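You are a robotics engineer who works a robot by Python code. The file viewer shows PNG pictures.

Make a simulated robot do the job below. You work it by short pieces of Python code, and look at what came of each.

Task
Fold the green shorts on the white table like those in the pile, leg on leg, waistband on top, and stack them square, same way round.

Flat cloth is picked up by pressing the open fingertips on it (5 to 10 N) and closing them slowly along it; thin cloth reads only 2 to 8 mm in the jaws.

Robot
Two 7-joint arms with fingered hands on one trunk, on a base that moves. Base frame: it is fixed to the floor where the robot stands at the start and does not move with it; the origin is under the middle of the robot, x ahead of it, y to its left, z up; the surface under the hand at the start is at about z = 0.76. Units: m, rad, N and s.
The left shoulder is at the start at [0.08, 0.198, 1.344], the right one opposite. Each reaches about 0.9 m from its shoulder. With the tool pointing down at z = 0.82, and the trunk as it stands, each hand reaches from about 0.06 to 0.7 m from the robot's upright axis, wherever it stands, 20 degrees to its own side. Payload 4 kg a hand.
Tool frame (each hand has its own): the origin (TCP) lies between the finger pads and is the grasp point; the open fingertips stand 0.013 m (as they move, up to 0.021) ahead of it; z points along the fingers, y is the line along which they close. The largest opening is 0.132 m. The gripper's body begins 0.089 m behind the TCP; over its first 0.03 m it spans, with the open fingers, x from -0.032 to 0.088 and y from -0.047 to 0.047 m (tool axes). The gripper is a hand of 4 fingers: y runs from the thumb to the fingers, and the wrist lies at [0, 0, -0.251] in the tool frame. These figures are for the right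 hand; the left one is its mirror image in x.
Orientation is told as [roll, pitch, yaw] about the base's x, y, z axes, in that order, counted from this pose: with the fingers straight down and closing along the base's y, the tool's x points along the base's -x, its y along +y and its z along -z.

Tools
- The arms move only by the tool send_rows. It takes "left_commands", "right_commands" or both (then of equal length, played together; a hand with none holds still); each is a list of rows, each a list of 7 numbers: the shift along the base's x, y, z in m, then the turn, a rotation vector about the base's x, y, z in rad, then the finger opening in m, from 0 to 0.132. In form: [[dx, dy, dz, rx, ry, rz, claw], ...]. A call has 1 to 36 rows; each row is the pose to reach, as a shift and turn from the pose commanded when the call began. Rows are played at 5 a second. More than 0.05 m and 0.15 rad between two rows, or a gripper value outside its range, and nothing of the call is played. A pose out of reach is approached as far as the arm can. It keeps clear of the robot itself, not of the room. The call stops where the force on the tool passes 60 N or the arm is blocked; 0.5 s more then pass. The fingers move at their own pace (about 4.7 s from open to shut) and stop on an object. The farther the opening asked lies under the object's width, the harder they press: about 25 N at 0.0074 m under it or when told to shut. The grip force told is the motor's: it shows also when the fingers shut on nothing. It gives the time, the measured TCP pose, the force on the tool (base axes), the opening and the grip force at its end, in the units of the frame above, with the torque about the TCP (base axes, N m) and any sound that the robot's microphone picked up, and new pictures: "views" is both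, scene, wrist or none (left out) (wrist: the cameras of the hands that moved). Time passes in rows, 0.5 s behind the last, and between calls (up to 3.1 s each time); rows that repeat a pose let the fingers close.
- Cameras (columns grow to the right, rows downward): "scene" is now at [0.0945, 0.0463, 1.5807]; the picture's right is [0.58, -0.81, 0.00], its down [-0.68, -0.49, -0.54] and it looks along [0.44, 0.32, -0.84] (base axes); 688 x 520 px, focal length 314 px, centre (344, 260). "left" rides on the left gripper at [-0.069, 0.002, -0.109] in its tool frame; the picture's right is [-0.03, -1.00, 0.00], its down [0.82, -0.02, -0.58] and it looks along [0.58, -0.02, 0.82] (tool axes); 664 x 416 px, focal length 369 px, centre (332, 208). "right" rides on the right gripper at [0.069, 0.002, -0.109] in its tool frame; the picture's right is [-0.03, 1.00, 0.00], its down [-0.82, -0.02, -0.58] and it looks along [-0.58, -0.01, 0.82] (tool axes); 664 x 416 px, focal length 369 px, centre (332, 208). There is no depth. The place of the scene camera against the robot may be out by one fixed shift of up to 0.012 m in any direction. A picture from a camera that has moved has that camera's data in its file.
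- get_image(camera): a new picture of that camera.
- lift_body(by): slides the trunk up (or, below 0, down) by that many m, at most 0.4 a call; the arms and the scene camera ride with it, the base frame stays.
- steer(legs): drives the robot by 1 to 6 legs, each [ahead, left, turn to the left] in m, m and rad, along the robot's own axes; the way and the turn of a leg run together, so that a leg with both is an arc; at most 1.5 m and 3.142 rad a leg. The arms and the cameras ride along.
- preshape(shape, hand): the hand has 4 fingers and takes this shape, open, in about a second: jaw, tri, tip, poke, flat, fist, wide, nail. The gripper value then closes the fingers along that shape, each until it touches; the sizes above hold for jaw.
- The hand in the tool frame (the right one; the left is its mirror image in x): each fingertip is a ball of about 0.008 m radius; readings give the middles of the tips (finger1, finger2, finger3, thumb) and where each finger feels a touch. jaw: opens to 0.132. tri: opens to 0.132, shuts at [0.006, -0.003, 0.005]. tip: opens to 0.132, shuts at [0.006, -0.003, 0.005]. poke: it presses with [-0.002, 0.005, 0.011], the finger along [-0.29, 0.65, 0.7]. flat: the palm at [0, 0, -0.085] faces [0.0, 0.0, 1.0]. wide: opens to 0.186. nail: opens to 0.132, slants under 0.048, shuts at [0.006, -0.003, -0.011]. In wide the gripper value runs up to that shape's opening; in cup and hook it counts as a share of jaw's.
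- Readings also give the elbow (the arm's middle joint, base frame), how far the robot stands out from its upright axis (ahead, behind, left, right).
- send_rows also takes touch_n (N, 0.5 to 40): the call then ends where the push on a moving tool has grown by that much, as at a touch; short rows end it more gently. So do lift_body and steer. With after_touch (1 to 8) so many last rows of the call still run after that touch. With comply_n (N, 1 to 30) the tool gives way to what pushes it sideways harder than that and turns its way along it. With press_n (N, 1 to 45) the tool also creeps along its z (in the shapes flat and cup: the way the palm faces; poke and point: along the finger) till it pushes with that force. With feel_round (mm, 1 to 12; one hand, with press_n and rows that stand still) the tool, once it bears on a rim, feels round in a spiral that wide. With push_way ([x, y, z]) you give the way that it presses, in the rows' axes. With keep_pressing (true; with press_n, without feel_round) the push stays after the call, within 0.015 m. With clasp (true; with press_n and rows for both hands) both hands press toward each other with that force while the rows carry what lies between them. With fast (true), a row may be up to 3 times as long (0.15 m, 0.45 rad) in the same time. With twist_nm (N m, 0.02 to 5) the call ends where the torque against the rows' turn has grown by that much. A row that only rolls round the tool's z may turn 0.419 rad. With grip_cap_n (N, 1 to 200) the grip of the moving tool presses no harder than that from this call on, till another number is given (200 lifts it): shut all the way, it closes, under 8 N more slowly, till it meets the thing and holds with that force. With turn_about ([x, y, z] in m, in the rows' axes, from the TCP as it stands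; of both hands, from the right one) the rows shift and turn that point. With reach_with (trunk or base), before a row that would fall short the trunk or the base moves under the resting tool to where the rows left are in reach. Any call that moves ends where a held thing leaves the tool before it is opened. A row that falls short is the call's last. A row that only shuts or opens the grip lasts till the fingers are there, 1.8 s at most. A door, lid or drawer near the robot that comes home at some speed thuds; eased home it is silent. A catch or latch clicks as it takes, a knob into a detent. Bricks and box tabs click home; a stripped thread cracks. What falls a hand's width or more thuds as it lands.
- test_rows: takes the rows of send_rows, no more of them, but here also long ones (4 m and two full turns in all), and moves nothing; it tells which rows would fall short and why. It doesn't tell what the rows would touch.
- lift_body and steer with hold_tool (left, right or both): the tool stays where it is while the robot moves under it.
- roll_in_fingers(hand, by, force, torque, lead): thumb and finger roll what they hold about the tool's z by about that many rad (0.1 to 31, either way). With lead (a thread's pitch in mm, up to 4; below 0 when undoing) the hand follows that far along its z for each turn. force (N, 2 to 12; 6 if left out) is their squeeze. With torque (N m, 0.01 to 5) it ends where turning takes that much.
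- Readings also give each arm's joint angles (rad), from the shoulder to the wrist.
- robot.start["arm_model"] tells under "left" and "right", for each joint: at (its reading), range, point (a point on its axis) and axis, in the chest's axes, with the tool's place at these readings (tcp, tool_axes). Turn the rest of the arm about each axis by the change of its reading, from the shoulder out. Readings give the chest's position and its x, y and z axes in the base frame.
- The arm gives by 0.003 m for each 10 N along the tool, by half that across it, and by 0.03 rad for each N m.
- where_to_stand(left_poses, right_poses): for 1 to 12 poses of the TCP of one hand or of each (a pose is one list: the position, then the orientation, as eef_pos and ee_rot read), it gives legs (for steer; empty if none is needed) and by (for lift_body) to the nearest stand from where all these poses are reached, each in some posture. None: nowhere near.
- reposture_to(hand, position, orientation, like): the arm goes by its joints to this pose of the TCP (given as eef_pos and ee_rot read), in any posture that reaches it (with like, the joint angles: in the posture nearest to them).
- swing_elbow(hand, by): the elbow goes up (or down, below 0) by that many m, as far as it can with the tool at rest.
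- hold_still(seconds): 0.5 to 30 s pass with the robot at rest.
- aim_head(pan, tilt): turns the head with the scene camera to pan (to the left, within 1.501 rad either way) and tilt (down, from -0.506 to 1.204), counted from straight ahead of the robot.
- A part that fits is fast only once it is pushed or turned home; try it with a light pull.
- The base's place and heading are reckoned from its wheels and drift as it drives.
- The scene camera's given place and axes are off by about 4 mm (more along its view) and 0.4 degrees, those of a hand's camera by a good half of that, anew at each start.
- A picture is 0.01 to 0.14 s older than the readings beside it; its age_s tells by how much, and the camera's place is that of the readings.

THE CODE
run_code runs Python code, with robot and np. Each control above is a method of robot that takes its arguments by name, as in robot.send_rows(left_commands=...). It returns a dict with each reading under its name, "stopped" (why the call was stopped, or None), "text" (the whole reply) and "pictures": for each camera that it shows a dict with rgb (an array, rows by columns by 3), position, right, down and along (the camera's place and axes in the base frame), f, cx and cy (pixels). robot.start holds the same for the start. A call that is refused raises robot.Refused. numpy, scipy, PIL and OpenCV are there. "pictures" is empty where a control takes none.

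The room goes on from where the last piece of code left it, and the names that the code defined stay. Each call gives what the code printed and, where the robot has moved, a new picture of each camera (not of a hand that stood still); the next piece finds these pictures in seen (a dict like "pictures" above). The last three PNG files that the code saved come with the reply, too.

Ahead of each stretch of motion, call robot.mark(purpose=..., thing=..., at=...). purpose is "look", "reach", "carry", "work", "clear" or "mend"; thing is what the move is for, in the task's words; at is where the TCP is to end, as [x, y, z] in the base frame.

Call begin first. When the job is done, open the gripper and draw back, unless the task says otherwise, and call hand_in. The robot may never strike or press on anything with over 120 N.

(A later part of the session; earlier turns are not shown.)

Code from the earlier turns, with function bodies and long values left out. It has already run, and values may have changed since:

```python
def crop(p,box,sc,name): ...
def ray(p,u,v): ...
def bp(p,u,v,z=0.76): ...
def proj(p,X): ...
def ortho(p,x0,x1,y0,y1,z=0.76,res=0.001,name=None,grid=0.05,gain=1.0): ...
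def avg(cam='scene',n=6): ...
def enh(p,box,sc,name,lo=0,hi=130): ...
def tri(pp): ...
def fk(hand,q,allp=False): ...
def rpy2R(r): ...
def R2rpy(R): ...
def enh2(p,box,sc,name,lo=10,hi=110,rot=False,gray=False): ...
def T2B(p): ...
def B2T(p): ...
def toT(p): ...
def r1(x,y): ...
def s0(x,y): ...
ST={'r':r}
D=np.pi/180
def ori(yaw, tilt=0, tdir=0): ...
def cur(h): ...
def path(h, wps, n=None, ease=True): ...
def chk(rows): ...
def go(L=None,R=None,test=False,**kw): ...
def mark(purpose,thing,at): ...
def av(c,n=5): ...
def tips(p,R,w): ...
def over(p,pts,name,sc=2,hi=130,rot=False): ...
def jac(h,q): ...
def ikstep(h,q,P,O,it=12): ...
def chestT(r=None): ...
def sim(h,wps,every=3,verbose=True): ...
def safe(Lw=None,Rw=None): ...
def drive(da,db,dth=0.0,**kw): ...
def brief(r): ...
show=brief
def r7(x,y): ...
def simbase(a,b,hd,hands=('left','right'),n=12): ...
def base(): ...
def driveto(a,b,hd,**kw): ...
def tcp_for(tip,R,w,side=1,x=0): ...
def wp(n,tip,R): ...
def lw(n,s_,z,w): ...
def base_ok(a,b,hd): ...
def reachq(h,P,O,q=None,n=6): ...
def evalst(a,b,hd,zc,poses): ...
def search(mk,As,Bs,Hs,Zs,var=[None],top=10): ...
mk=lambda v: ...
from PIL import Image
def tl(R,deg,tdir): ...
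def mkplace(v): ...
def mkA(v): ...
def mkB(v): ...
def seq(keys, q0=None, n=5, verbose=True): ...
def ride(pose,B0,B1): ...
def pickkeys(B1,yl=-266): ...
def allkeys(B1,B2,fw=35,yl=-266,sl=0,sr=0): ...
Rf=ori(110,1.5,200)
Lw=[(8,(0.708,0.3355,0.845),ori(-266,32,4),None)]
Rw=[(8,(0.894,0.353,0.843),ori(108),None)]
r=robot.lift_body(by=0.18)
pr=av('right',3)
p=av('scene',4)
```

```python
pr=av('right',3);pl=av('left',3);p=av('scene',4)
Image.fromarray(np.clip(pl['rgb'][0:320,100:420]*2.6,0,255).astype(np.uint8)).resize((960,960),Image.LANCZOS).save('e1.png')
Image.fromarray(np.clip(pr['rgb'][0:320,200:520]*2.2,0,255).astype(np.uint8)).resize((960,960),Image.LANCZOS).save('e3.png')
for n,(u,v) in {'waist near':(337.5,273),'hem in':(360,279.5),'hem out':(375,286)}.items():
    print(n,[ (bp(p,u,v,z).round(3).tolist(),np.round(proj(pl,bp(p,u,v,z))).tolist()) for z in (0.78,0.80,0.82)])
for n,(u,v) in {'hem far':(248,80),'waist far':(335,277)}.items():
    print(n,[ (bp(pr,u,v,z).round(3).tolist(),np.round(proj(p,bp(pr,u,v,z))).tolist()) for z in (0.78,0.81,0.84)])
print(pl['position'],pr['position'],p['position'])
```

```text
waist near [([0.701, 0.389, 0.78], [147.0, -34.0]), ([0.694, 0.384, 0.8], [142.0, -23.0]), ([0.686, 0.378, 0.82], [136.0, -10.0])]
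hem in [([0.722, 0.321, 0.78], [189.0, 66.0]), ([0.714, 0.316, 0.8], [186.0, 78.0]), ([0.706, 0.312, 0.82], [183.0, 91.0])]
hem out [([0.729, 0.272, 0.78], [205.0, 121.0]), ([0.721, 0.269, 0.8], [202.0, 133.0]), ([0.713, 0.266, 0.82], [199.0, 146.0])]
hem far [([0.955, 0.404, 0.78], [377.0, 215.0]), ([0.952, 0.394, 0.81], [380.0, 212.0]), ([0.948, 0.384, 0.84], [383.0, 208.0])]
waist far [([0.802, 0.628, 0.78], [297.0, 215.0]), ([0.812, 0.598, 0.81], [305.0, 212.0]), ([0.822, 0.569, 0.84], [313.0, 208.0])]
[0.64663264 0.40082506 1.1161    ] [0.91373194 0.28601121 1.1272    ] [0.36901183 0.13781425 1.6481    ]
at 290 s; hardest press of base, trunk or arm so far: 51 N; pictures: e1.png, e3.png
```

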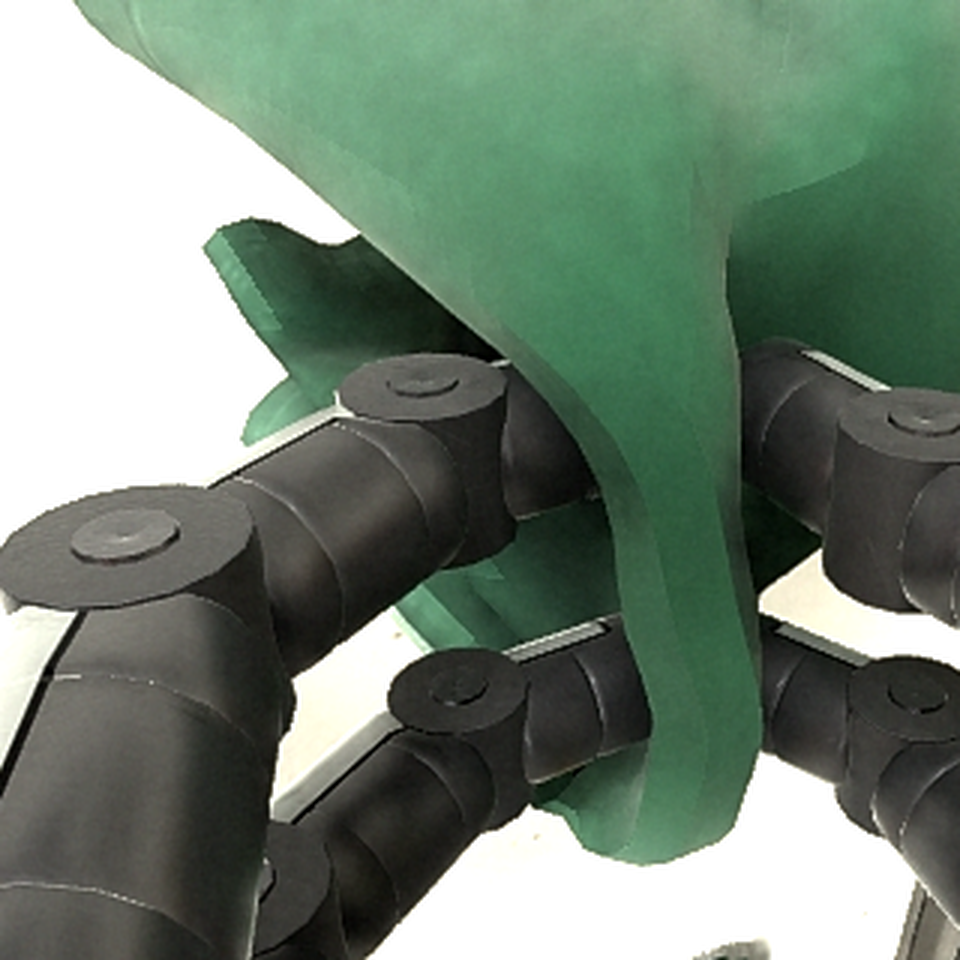

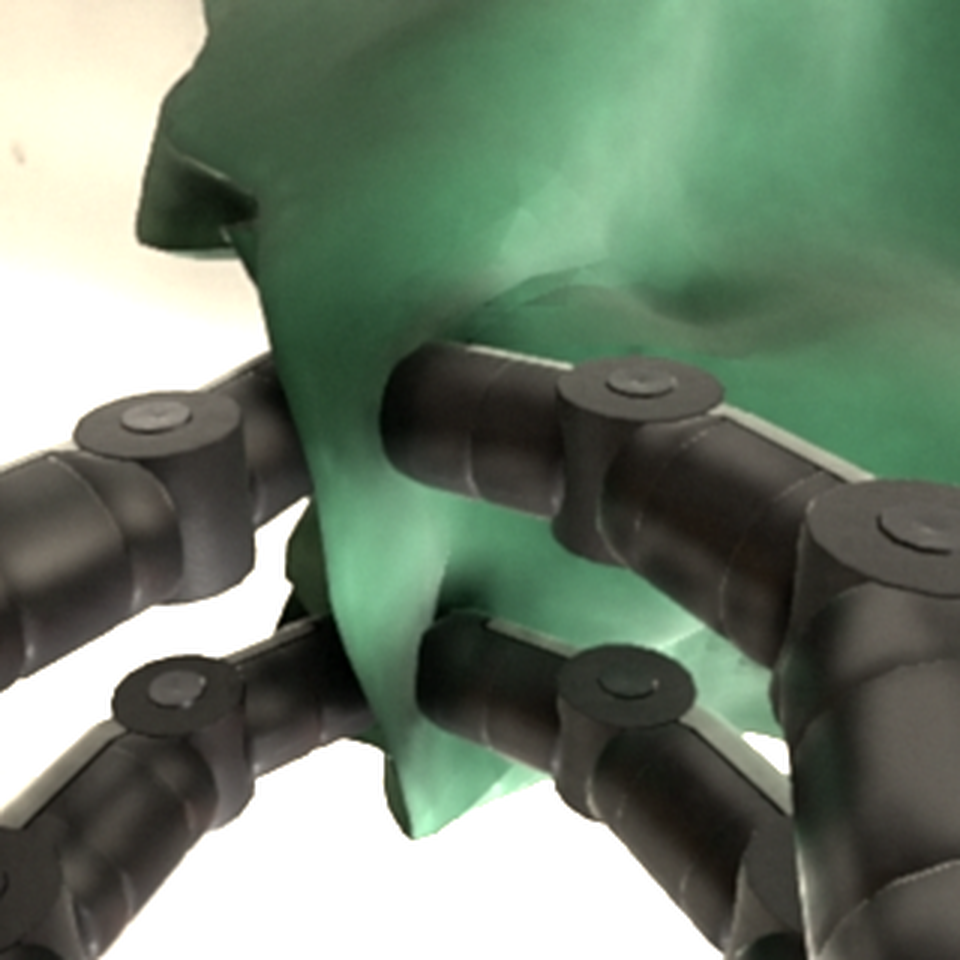

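```python
PO=np.array([0.747,-0.405]);PA=-5.7
def pf(u,v,z):
    c,s_=np.cos(PA*D),np.sin(PA*D);return np.array([PO[0]+v*c-u*s_,PO[1]+v*s_+u*c,z])
B1=(*base(),chestT()[0][2]);L0=cur('left')[:2];R0=cur('right')[:2]
print('grip line',np.degrees(np.arctan2(*(R0[0]-L0[0])[[1,0]])),np.linalg.norm((R0[0]-L0[0])[:2]))
def laykeys(B2,fw,sl,sr):
    RL=tl(ori(-276.2,fw,-6),sl,84);RR=tl(ori(97.8),sr,84)
    K=[('drive',B2,ride(L0,B1,B2),ride(R0,B1,B2))]
    for lab,u,z in[('over',0.27,1.02),('mid',0.16,0.93),('end',0.045,0.83)]:
        K.append((lab,B2,(pf(u,0.037,z+0.004),RL),(pf(u,0.221,z),RR)))
    return K
out=[]
for a in(0.29,0.31):
  for b in(-0.33,-0.36,-0.39,-0.42):
    for hd in(25,30,35):
      m,col=base_ok(a,b,hd)
      if col<0.04 or m<0.04: continue
      for fw,sl,sr in[(35,0,0),(42,0,0),(42,8,10),(35,0,8)]:
        o,q=seq(laykeys((a,b,hd,1.4175),fw,sl,sr),n=3,verbose=False);o=np.array(o)
        if o[:,2].max()<0.001 and o[:,1].min()>0.035: out.append((round(o[:,0].min(),3),a,b,hd,fw,sl,sr,round(o[:,1].min(),3),round(m,3),round(col,3)))
out.sort(reverse=True)
for x in out[:16]:print([float(y) for y in x])
```

```text
grip line 4.8778715347695885 0.18408367662560413
[0.189, 0.31, -0.39, 25.0, 42.0, 8.0, 10.0, 0.061, 0.087, 0.059]
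[0.185, 0.29, -0.39, 30.0, 42.0, 8.0, 10.0, 0.069, 0.088, 0.064]
[0.183, 0.31, -0.42, 30.0, 35.0, 0.0, 8.0, 0.068, 0.052, 0.044]
[0.179, 0.31, -0.39, 30.0, 42.0, 8.0, 10.0, 0.066, 0.078, 0.044]
[0.179, 0.31, -0.39, 25.0, 35.0, 0.0, 8.0, 0.064, 0.087, 0.059]
[0.178, 0.29, -0.42, 35.0, 35.0, 0.0, 8.0, 0.077, 0.054, 0.049]
[0.177, 0.31, -0.36, 30.0, 42.0, 0.0, 0.0, 0.066, 0.104, 0.044]
[0.176, 0.29, -0.39, 30.0, 35.0, 0.0, 8.0, 0.072, 0.088, 0.064]
[0.175, 0.31, -0.36, 25.0, 42.0, 8.0, 10.0, 0.062, 0.114, 0.059]
[0.174, 0.31, -0.33, 25.0, 42.0, 0.0, 0.0, 0.062, 0.142, 0.059]
[0.174, 0.29, -0.39, 35.0, 42.0, 8.0, 10.0, 0.073, 0.078, 0.049]
[0.173, 0.29, -0.36, 35.0, 42.0, 0.0, 0.0, 0.073, 0.103, 0.049]
[0.173, 0.29, -0.36, 25.0, 35.0, 0.0, 8.0, 0.068, 0.123, 0.079]
[0.171, 0.29, -0.33, 30.0, 42.0, 0.0, 0.0, 0.07, 0.14, 0.064]
[0.171, 0.29, -0.36, 30.0, 42.0, 8.0, 10.0, 0.07, 0.114, 0.064]
[0.17, 0.31, -0.39, 30.0, 35.0, 0.0, 8.0, 0.069, 0.078, 0.044]
at 290 s; hardest press of base, trunk or arm so far: 51 N; pictures: none, as the robot has not moved
```

```python
B2=(0.305,-0.385,26,1.4175)
RLp=tl(ori(-276.2,42,-6),9,84);RRp=tl(ori(97.8),10,84)
Lo=(pf(0.265,0.030,1.048),RLp);Ro=(pf(0.265,0.214,1.044),RRp)
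Lb=ride(Lo,B2,B1);Rb=ride(Ro,B2,B1);print(Lb[0],Rb[0],np.round(base_ok(*B2[:3]),3))
seq([('s',B1,L0,R0),('set',B1,Lb,Rb),('drive',B2,Lo,Ro)]+laykeys(B2,42,9,10)[1:])
Lw=[(6,Lb[0],Lb[1],None)];Rw=[(6,Rb[0],Rb[1],None)]
print(safe(Lw,Rw));t=go(Lw,Rw,test=True)
```

```text
[0.73977797 0.39256668 1.048     ] [0.92356841 0.40134578 1.044     ] [0.092 0.061]
set        arm 0.188 (end 0.220) col 0.061 err 0.0000 [-0.4  -0.35  0.85  1.53  0.44 -1.52 -2.92] [-0.1   0.95  0.2   0.57  2.64  1.96 -0.21]
drive      arm 0.220 (end 0.220) col 0.065 err 0.0000 [-0.4  -0.35  0.85  1.53  0.44 -1.52 -2.92] [-0.1   0.95  0.2   0.57  2.64  1.96 -0.21]
over       arm 0.222 (end 0.231) col 0.066 err 0.0000 [-0.39 -0.32  0.8   1.49  0.41 -1.44 -2.96] [-0.1   1.07  0.05  0.47  2.72  1.79 -0.14]
mid        arm 0.199 (end 0.199) col 0.070 err 0.0000 [-0.71 -0.28  0.63  1.37  0.07 -1.18 -2.68] [ 0.05  0.65  0.22  0.73  2.71  1.84 -0.32]
end        arm 0.185 (end 0.188) col 0.089 err 0.0000 [-1.01 -0.02  0.38  1.03 -0.3  -0.98 -2.24] [ 0.25  0.55  0.12  0.73  2.83  1.61 -0.45]
left column clearance 0.060 ik err 0.0000 lowest elbow 1.13 end q [-0.4  -0.36  0.85  1.54  0.44 -1.53 -2.92]
right column clearance 0.230 ik err 0.0000 lowest elbow 1.25 end q [-0.11  0.93  0.22  0.58  2.63  1.97 -0.21]
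arm to arm 0.185
True
{'left_commands': (np.float64(0.015), np.float64(0.053)), 'right_commands': (np.float64(0.014), np.float64(0.039))}
every row is in reach
left fingertips at the last pose, as now bent (base frame): [[0.629, 0.559, 1.046], [0.639, 0.524, 1.04], [0.651, 0.526, 1.05], [0.643, 0.56, 1.057]]
right fingertips at the last pose, as now bent (base frame): [[0.82, 0.572, 1.04], [0.801, 0.602, 1.044], [0.815, 0.61, 1.045], [0.834, 0.58, 1.038]]
at 290 s; hardest press of base, trunk or arm so far: 51 N; pictures: scene
```

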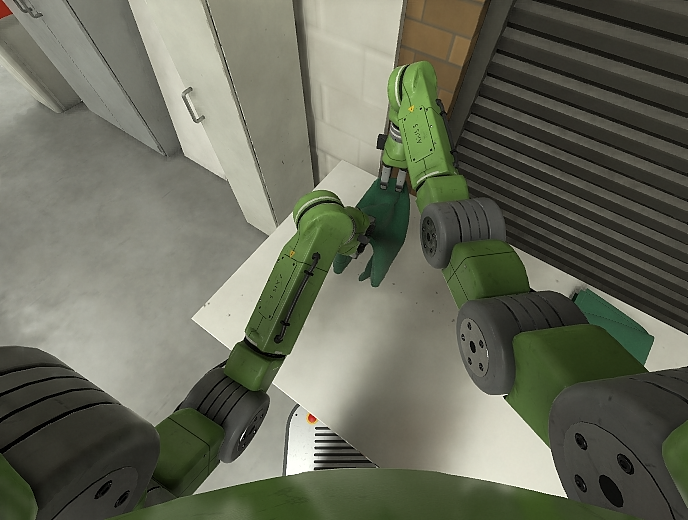

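```python
RLp=tl(ori(-276.2,38,-6),7,84);RRp=tl(ori(97.8),8,84)
Lo=(pf(0.27,0.030,1.048),RLp);Ro=(pf(0.27,0.214,1.044),RRp)
Lb=ride(Lo,B2,B1);Rb=ride(Ro,B2,B1)
o,q=seq([('s',B1,L0,R0),('set',B1,Lb,Rb),('drive',B2,Lo,Ro)]+laykeys(B2,38,7,8)[1:])
Lw=[(6,Lb[0],Lb[1],None)];Rw=[(6,Rb[0],Rb[1],None)]
if safe(Lw,Rw) and np.array(o)[:,2].max()<0.002 and np.array(o)[:,0].min()>0.16:
    mark('carry','green shorts to the pile',Ro[0])
    r=go(Lw,Rw)
    r=driveto(*B2[:3])
    pr=av('right',3);pl=av('left',3);p=av('scene',4)
    Image.fromarray(np.clip(p['rgb'][110:350,260:560]*1.6,0,255).astype(np.uint8)).resize((1200,960),Image.LANCZOS).save('e2.png')
    ortho(p,0.68,1.12,-0.52,-0.02,z=0.795,res=0.0005,name='o2.png',gain=1.5)
```

```text
set        arm 0.187 (end 0.215) col 0.062 err 0.0000 [-0.38 -0.31  0.89  1.47  0.51 -1.64 -2.87] [-0.12  1.03  0.14  0.5   2.63  1.93 -0.18]
drive      arm 0.214 (end 0.215) col 0.070 err 0.0000 [-0.38 -0.31  0.89  1.47  0.51 -1.64 -2.87] [-0.12  1.03  0.14  0.5   2.63  1.93 -0.18]
over       arm 0.217 (end 0.225) col 0.072 err 0.0000 [-0.38 -0.28  0.83  1.43  0.47 -1.56 -2.9 ] [-0.11  1.15 -0.02  0.41  2.71  1.76 -0.12]
mid        arm 0.189 (end 0.189) col 0.075 err 0.0000 [-0.69 -0.26  0.66  1.33  0.16 -1.29 -2.67] [ 0.04  0.68  0.21  0.71  2.68  1.84 -0.31]
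end        arm 0.173 (end 0.175) col 0.091 err 0.0000 [-0.98 -0.01  0.42  1.01 -0.17 -1.04 -2.3 ] [ 0.24  0.56  0.12  0.71  2.79  1.62 -0.43]
left column clearance 0.060 ik err 0.0000 lowest elbow 1.14 end q [-0.37 -0.32  0.89  1.47  0.51 -1.64 -2.87]
right column clearance 0.231 ik err 0.0000 lowest elbow 1.25 end q [-0.12  1.01  0.15  0.51  2.62  1.94 -0.18]
arm to arm 0.184
{'left_commands': (np.float64(0.016), np.float64(0.037)), 'right_commands': (np.float64(0.015), np.float64(0.032))}
left [0.7389 0.3968 1.0496] F [1.3 0.7 1. ] w 0.0127 g 22.4 | right [0.9233 0.4057 1.0437] F [-0.4 -1.  -0.8] w 0.0114 g 22.0 | t 292.4 None []
left [ 0.7973 -0.1405  1.05  ] F [ 2.   1.9 -0.2] w 0.0127 g 22.0 | right [ 0.9812 -0.1597  1.0444] F [-1.5  0.4 -1.5] w 0.0114 g 21.7 | t 296.0 None []
[ 0.299 -0.384 25.497]
at 300 s; hardest press of base, trunk or arm so far: 51 N; pictures: scene, right, left, e2.png, o2.png
```

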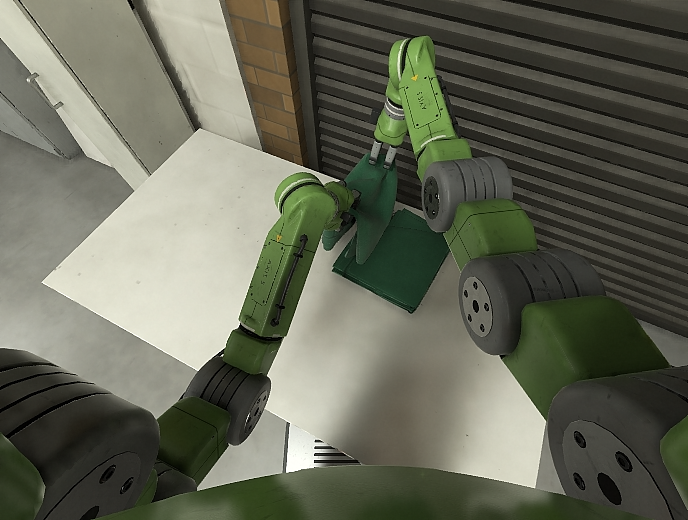

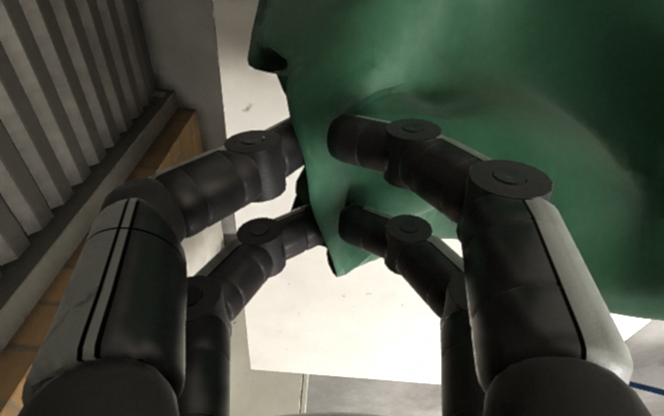

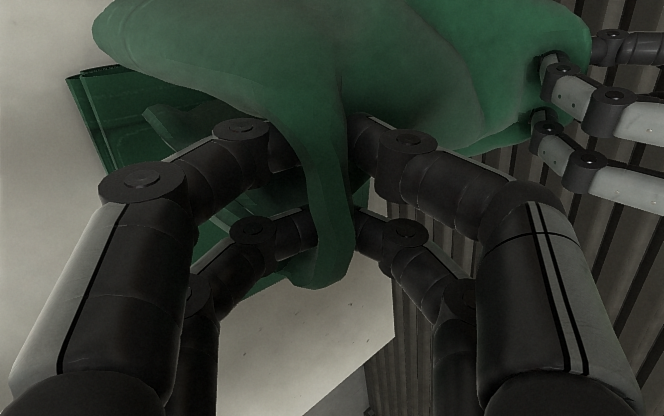

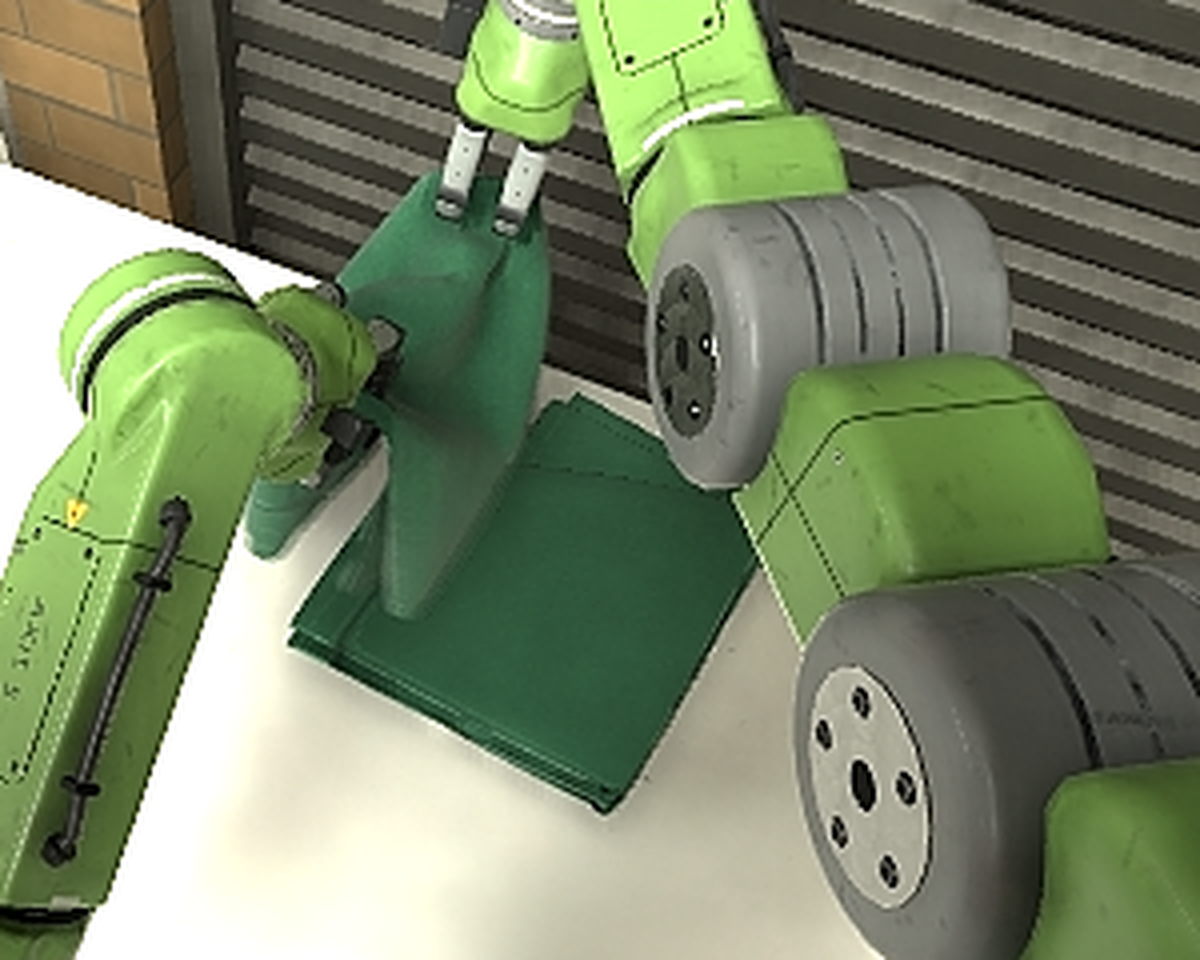

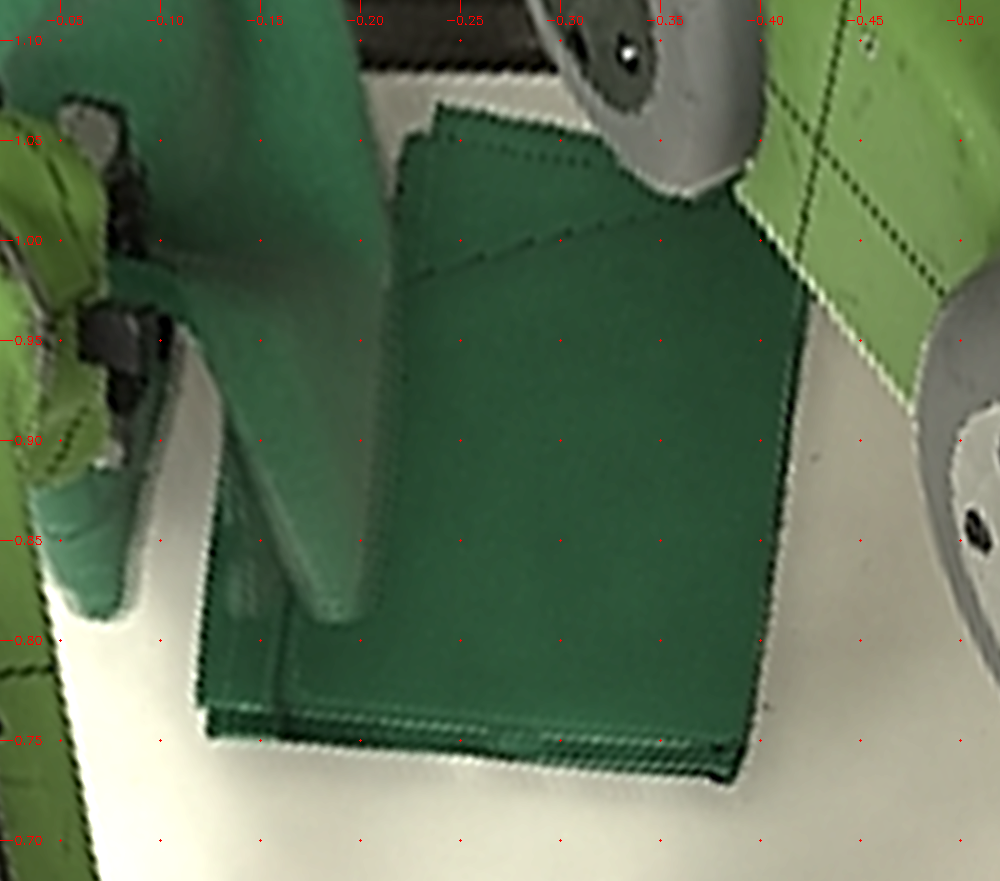

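```python
pl=av('left',6)
Image.fromarray(np.clip(pl['rgb'][0:260,40:300].astype(float)*3.2,0,255).astype(np.uint8)).resize((1040,1040),Image.LANCZOS).save('e1.png')
ortho(pl,0.70,0.92,-0.36,-0.04,z=0.795,res=0.0003,name='o1.png',gain=2.8)
P,R_,w=cur('right')
T=[P+R_@np.array(t) for t in ST['r']['right_fingertips']]
print([np.round(proj(p,t),1).tolist() for t in T])
for n,(u,v) in {'waist near':(260+262/4,110+555/4),'hem in':(260+345/4,110+595/4),'hem out':(260+400/4,110+615/4)}.items():
    print(n,[ (bp(p,u,v,z).round(3).tolist(),np.round(proj(pl,bp(p,u,v,z))).tolist()) for z in (0.80,0.82,0.84,0.86)])
```

```text
[[385.9, 166.0], [372.4, 163.0], [373.6, 158.9], [387.2, 162.4]]
waist near [([0.81, -0.074, 0.8], [124.0, -1.0]), ([0.8, -0.081, 0.82], [120.0, 10.0]), ([0.79, -0.087, 0.84], [115.0, 23.0]), ([0.78, -0.093, 0.86], [110.0, 38.0])]
hem in [([0.806, -0.148, 0.8], [158.0, 99.0]), ([0.796, -0.152, 0.82], [155.0, 112.0]), ([0.786, -0.157, 0.84], [152.0, 126.0]), ([0.776, -0.161, 0.86], [149.0, 142.0])]
hem out [([0.808, -0.193, 0.8], [180.0, 146.0]), ([0.798, -0.196, 0.82], [178.0, 160.0]), ([0.788, -0.2, 0.84], [176.0, 174.0]), ([0.779, -0.203, 0.86], [173.0, 191.0])]
at 301 s; hardest press of base, trunk or arm so far: 51 N; pictures: e1.png, o1.png
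```

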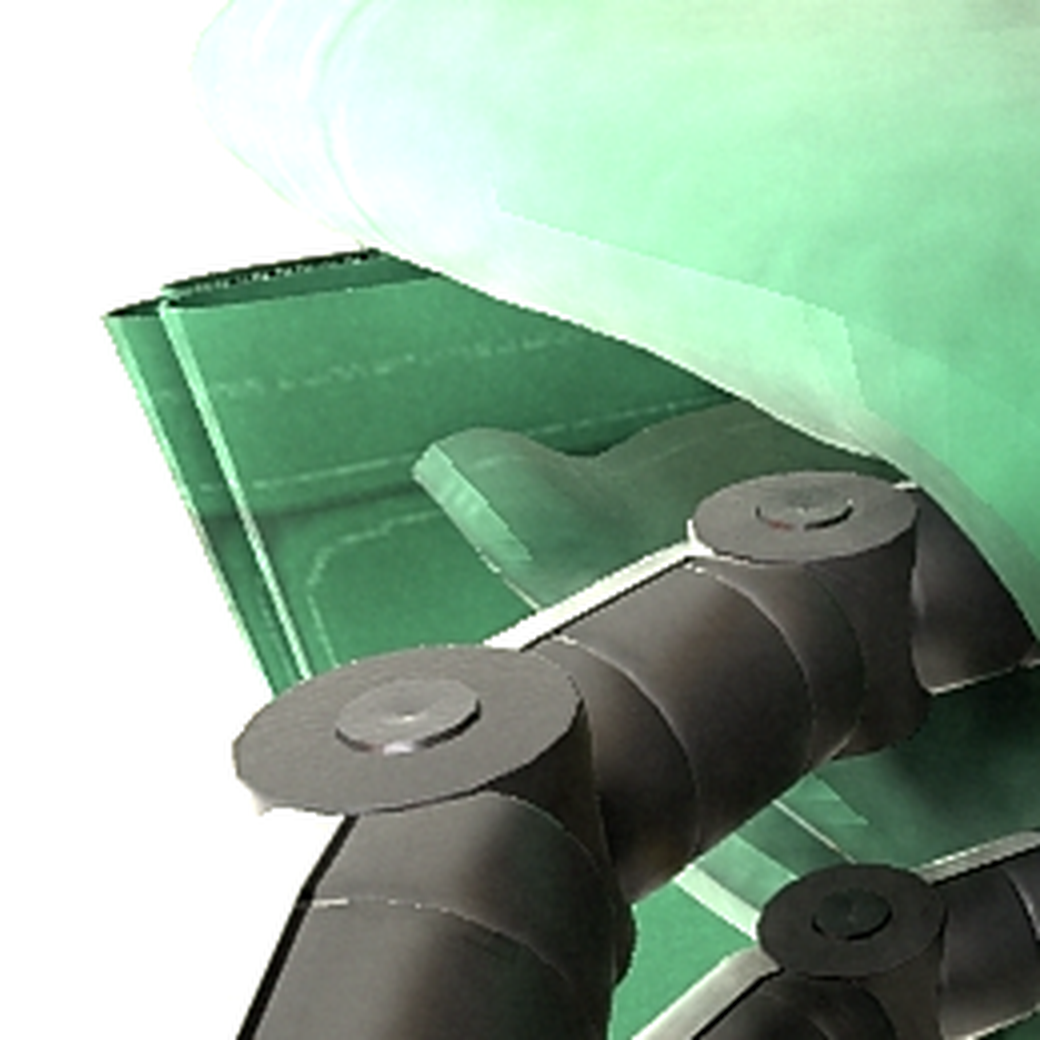

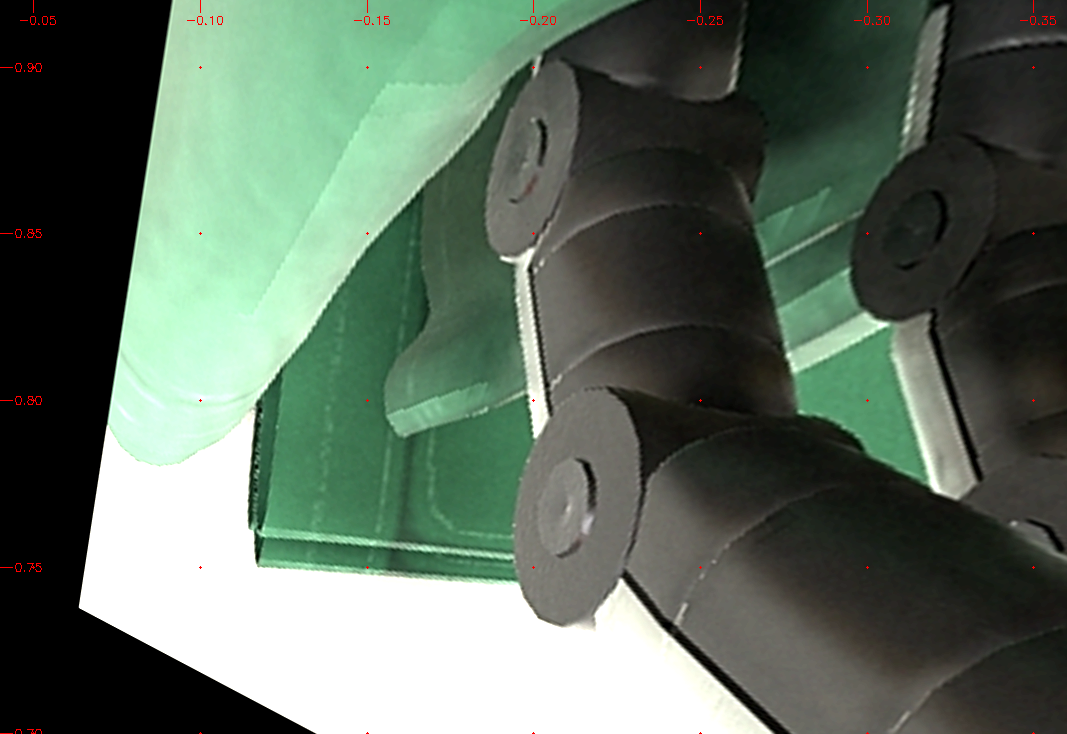

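```python
PO=np.array([0.7355,-0.395]);PA=-5.3
def topf(P):
    c,s_=np.cos(PA*D),np.sin(PA*D);d=np.array(P[:2])-PO;return np.array([-d[0]*s_+d[1]*c,d[0]*c+d[1]*s_,*P[2:]])
RLp=tl(ori(-276,38,-5.3),7,85);RRp=tl(ori(98),8,85)
def LR(ks,vl=0.037,vr=0.221):
    return [(n,pf(u,vl,z+0.004),RLp,None) for n,u,z in ks],[(n,pf(u,vr,z),RRp,None) for n,u,z in ks]
Lw,Rw=LR([(3,0.252,1.02),(6,0.215,1.0),(12,0.155,0.947)])
if safe(Lw,Rw):
    mark('carry','green shorts onto the pile',pf(0.155,0.221,0.947))
    r=go(Lw,Rw)
    pl=av('left',4);p=av('scene',4)
    Image.fromarray(np.clip(p['rgb'][130:330,290:500]*2.0,0,255).astype(np.uint8)).resize((1050,1000),Image.LANCZOS).save('e2.png')
    Image.fromarray(np.clip(pl['rgb'].astype(float)*2.4,0,255).astype(np.uint8)).resize((1328,832),Image.LANCZOS).save('e1.png')
```

```text
left column clearance 0.069 ik err 0.0000 lowest elbow 1.12 end q [-0.68 -0.31  0.71  1.39  0.18 -1.35 -2.65]
right column clearance 0.218 ik err 0.0000 lowest elbow 1.21 end q [ 0.02  0.63  0.28  0.75  2.64  1.93 -0.33]
arm to arm 0.184
{'left_commands': (np.float64(0.016), np.float64(0.005)), 'right_commands': (np.float64(0.016), np.float64(0.007))}
left [ 0.7869 -0.2431  0.9511] F [3.2 0.3 0.8] w 0.0127 g 22.3 | right [ 0.9693 -0.2602  0.9467] F [-0.2 -0.2  0.2] w 0.0114 g 22.3 | t 304.6 None []
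at 305 s; hardest press of base, trunk or arm so far: 51 N; pictures: scene, right, left, e2.png, e1.png
```

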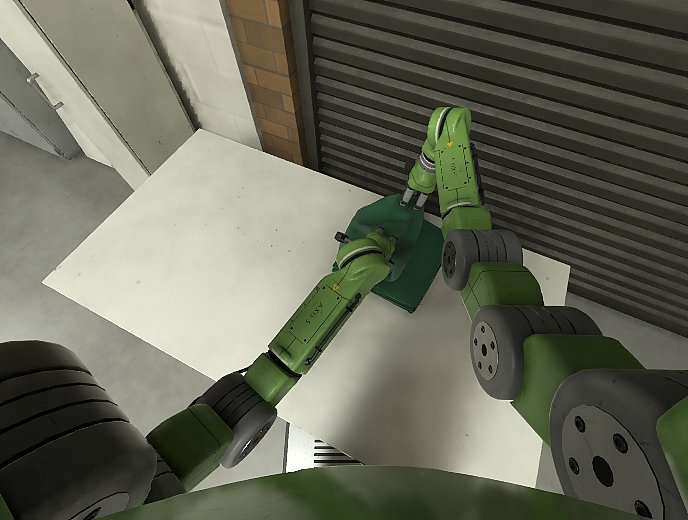

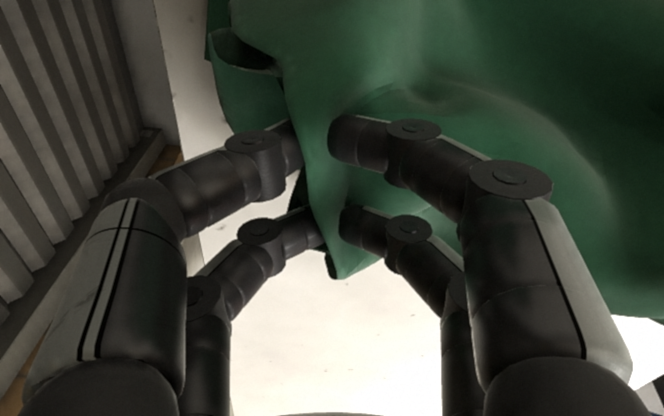

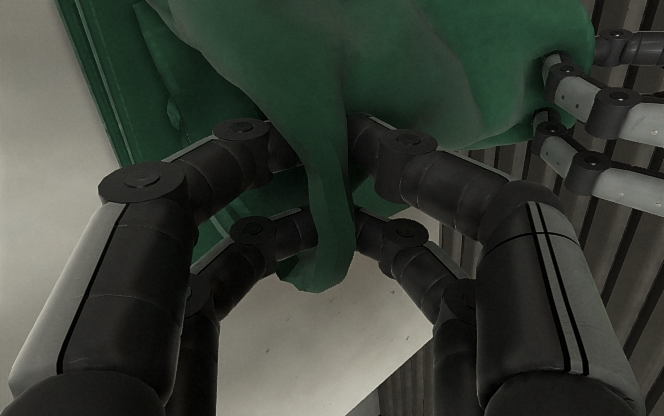

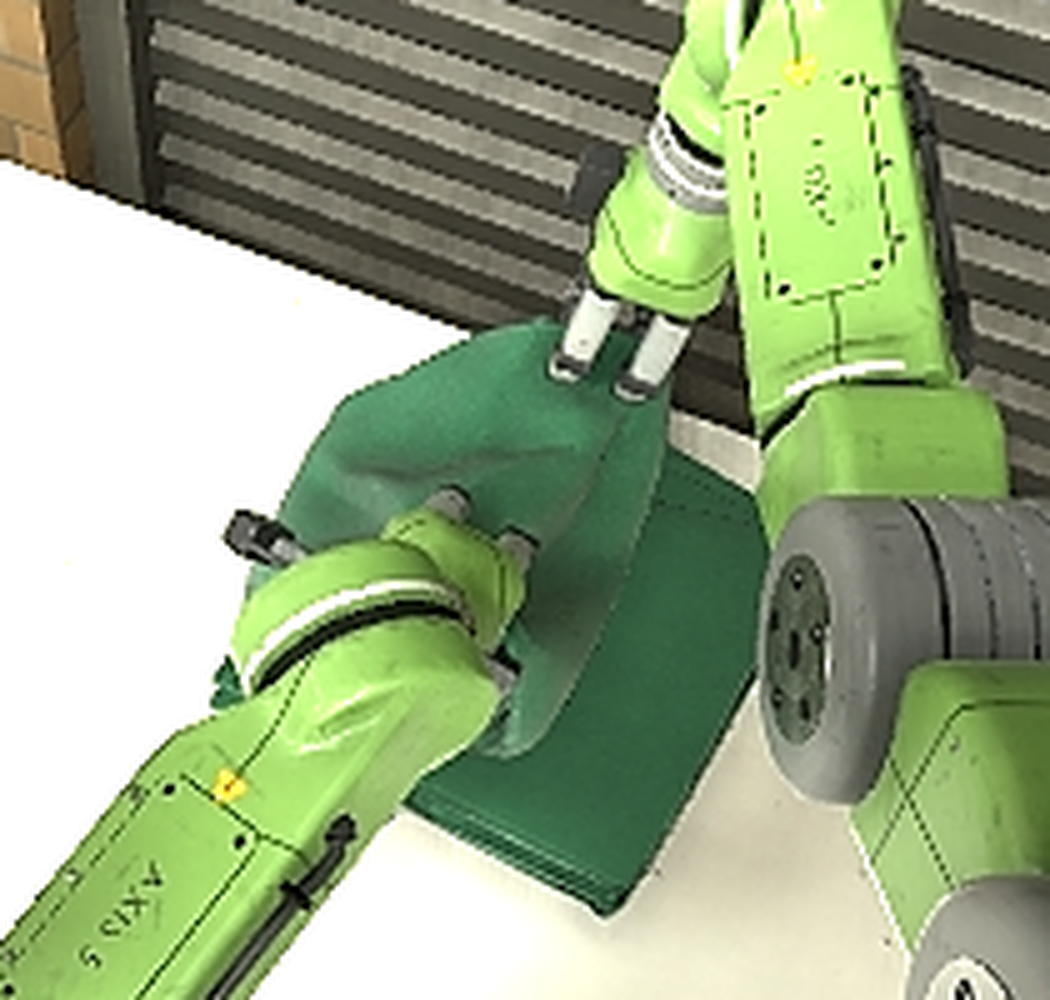

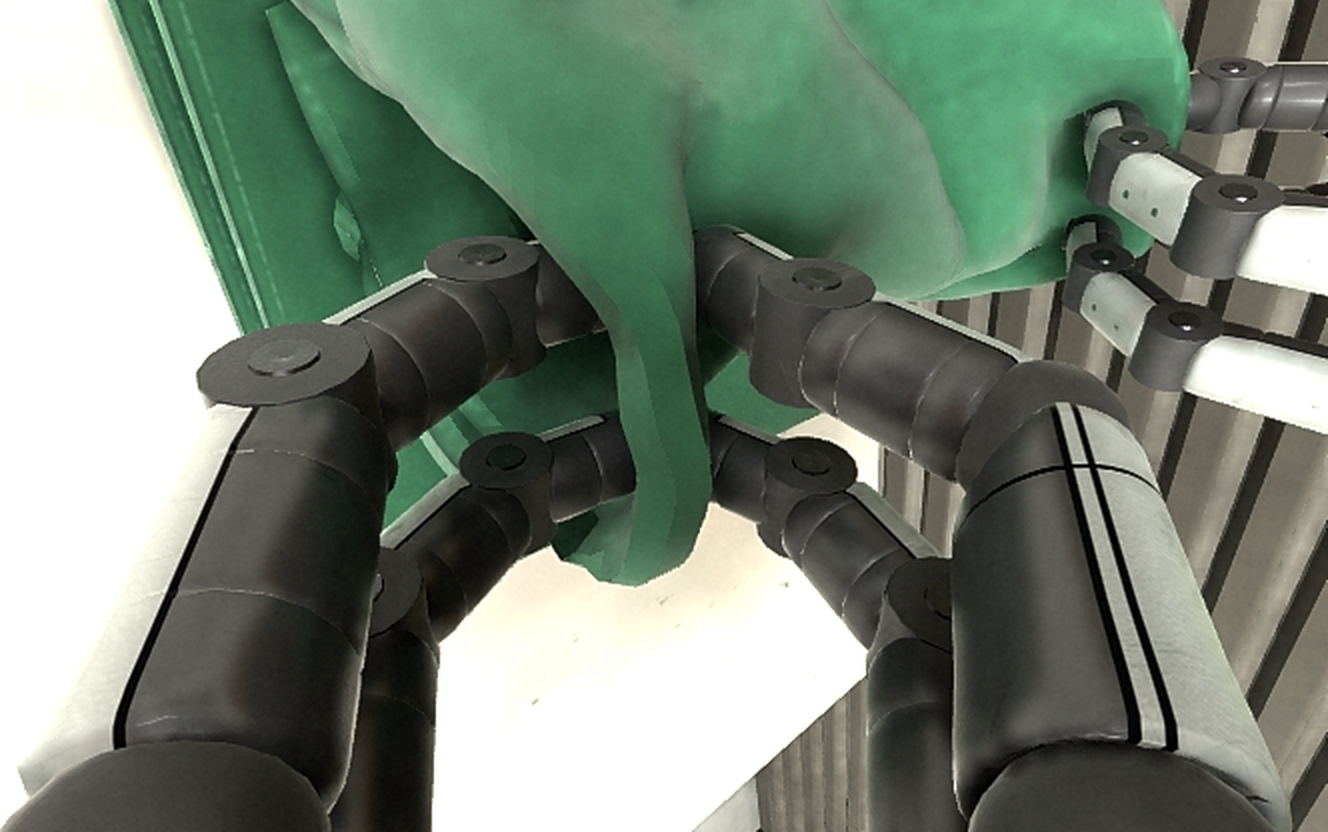

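```python
pr=av('right',4)
print('inner hem near',topf(bp(pl,133,5,0.803)).round(3),'outer hem near',topf(bp(pl,168,103,0.80)).round(3))
Image.fromarray(np.clip(pr['rgb'][0:300,140:440].astype(float)*2.4,0,255).astype(np.uint8)).resize((1050,1050),Image.LANCZOS).save('e3.png')
ortho(pr,0.9,1.13,-0.34,-0.05,z=0.797,res=0.0003,name='o1.png',gain=2.4)
ortho(p,0.68,1.12,-0.52,-0.02,z=0.795,res=0.0005,name='o2.png',gain=1.8)
```

```text
inner hem near [0.218 0.024 0.803] outer hem near [0.165 0.028 0.8  ]
at 305 s; hardest press of base, trunk or arm so far: 51 N; pictures: e3.png, o1.png, o2.png
```

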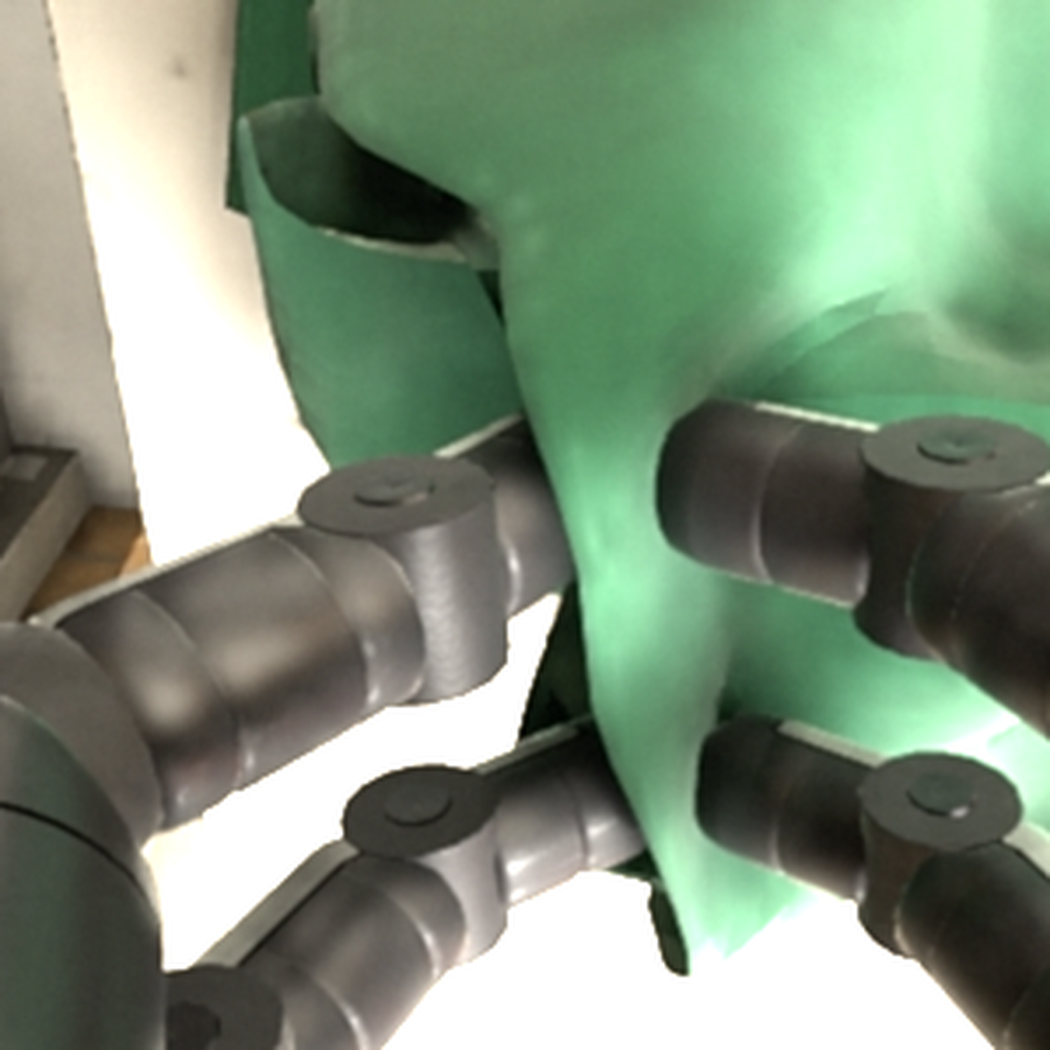

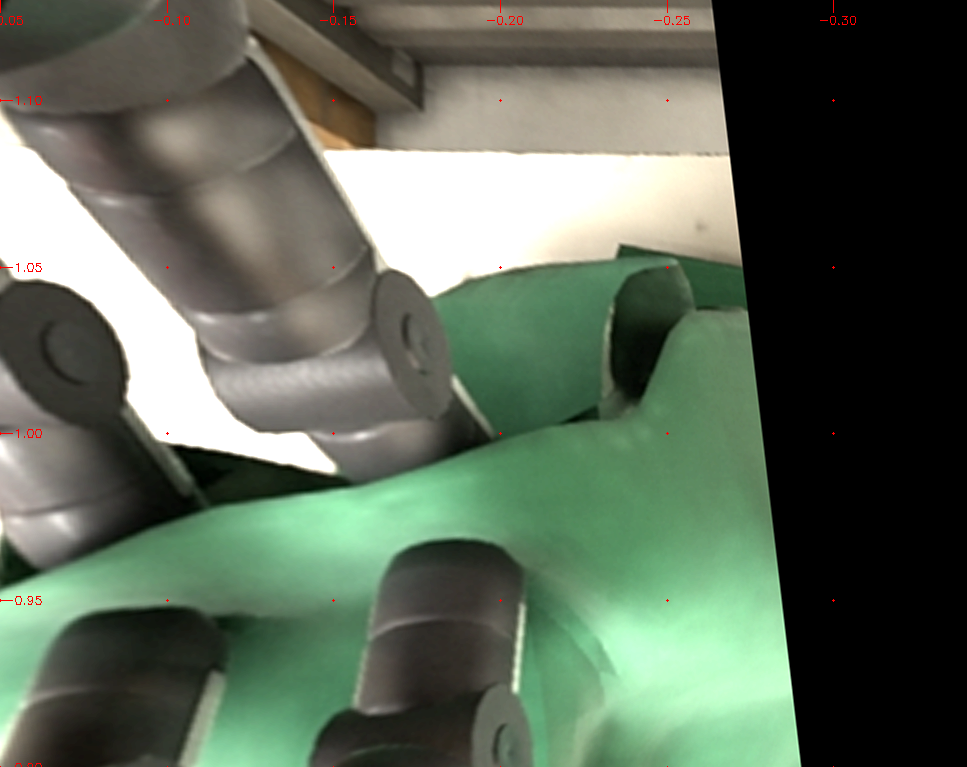

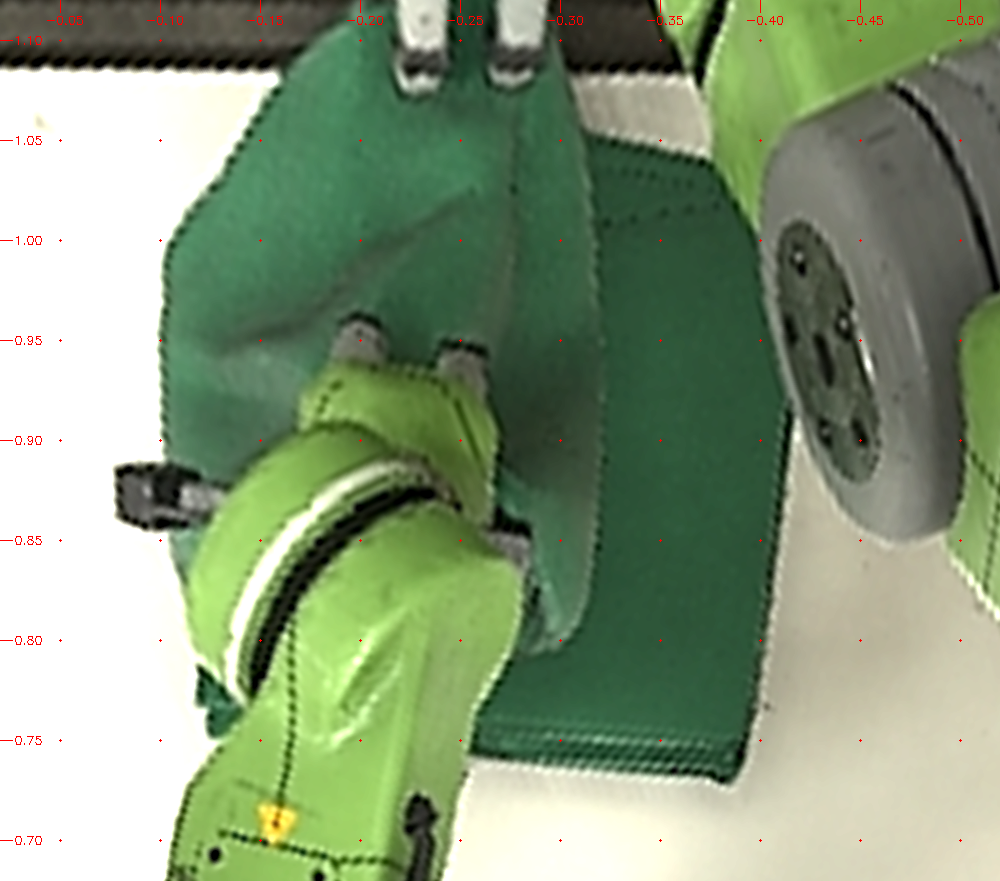

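```python
Lw,Rw=LR([(6,0.095,0.895),(12,0.045,0.845)])
if safe(Lw,Rw):
    mark('carry','green shorts onto the pile',pf(0.045,0.221,0.845))
    r=go(Lw,Rw)
    pl=av('left',4);pr=av('right',4);p=av('scene',4)
    Image.fromarray(np.clip(p['rgb'][150:350,290:500]*2.0,0,255).astype(np.uint8)).resize((1050,1000),Image.LANCZOS).save('e2.png')
    ortho(p,0.68,1.12,-0.52,-0.02,z=0.81,res=0.0005,name='o2.png',gain=1.8)
```

```text
left column clearance 0.080 ik err 0.0000 lowest elbow 1.11 end q [-0.97 -0.08  0.48  1.08 -0.14 -1.1  -2.3 ]
right column clearance 0.198 ik err 0.0000 lowest elbow 1.16 end q [ 0.21  0.51  0.18  0.77  2.76  1.7  -0.44]
arm to arm 0.164
{'left_commands': (np.float64(0.016), np.float64(0.0)), 'right_commands': (np.float64(0.016), np.float64(0.001))}
left [ 0.7758 -0.3534  0.8485] F [1.3 2.1 1.1] w 0.0127 g 22.0 | right [ 0.9605 -0.3703  0.8452] F [0.3 1.2 1.1] w 0.0114 g 22.0 | t 307.5 None []
at 308 s; hardest press of base, trunk or arm so far: 51 N; pictures: scene, right, left, e2.png, o2.png
```

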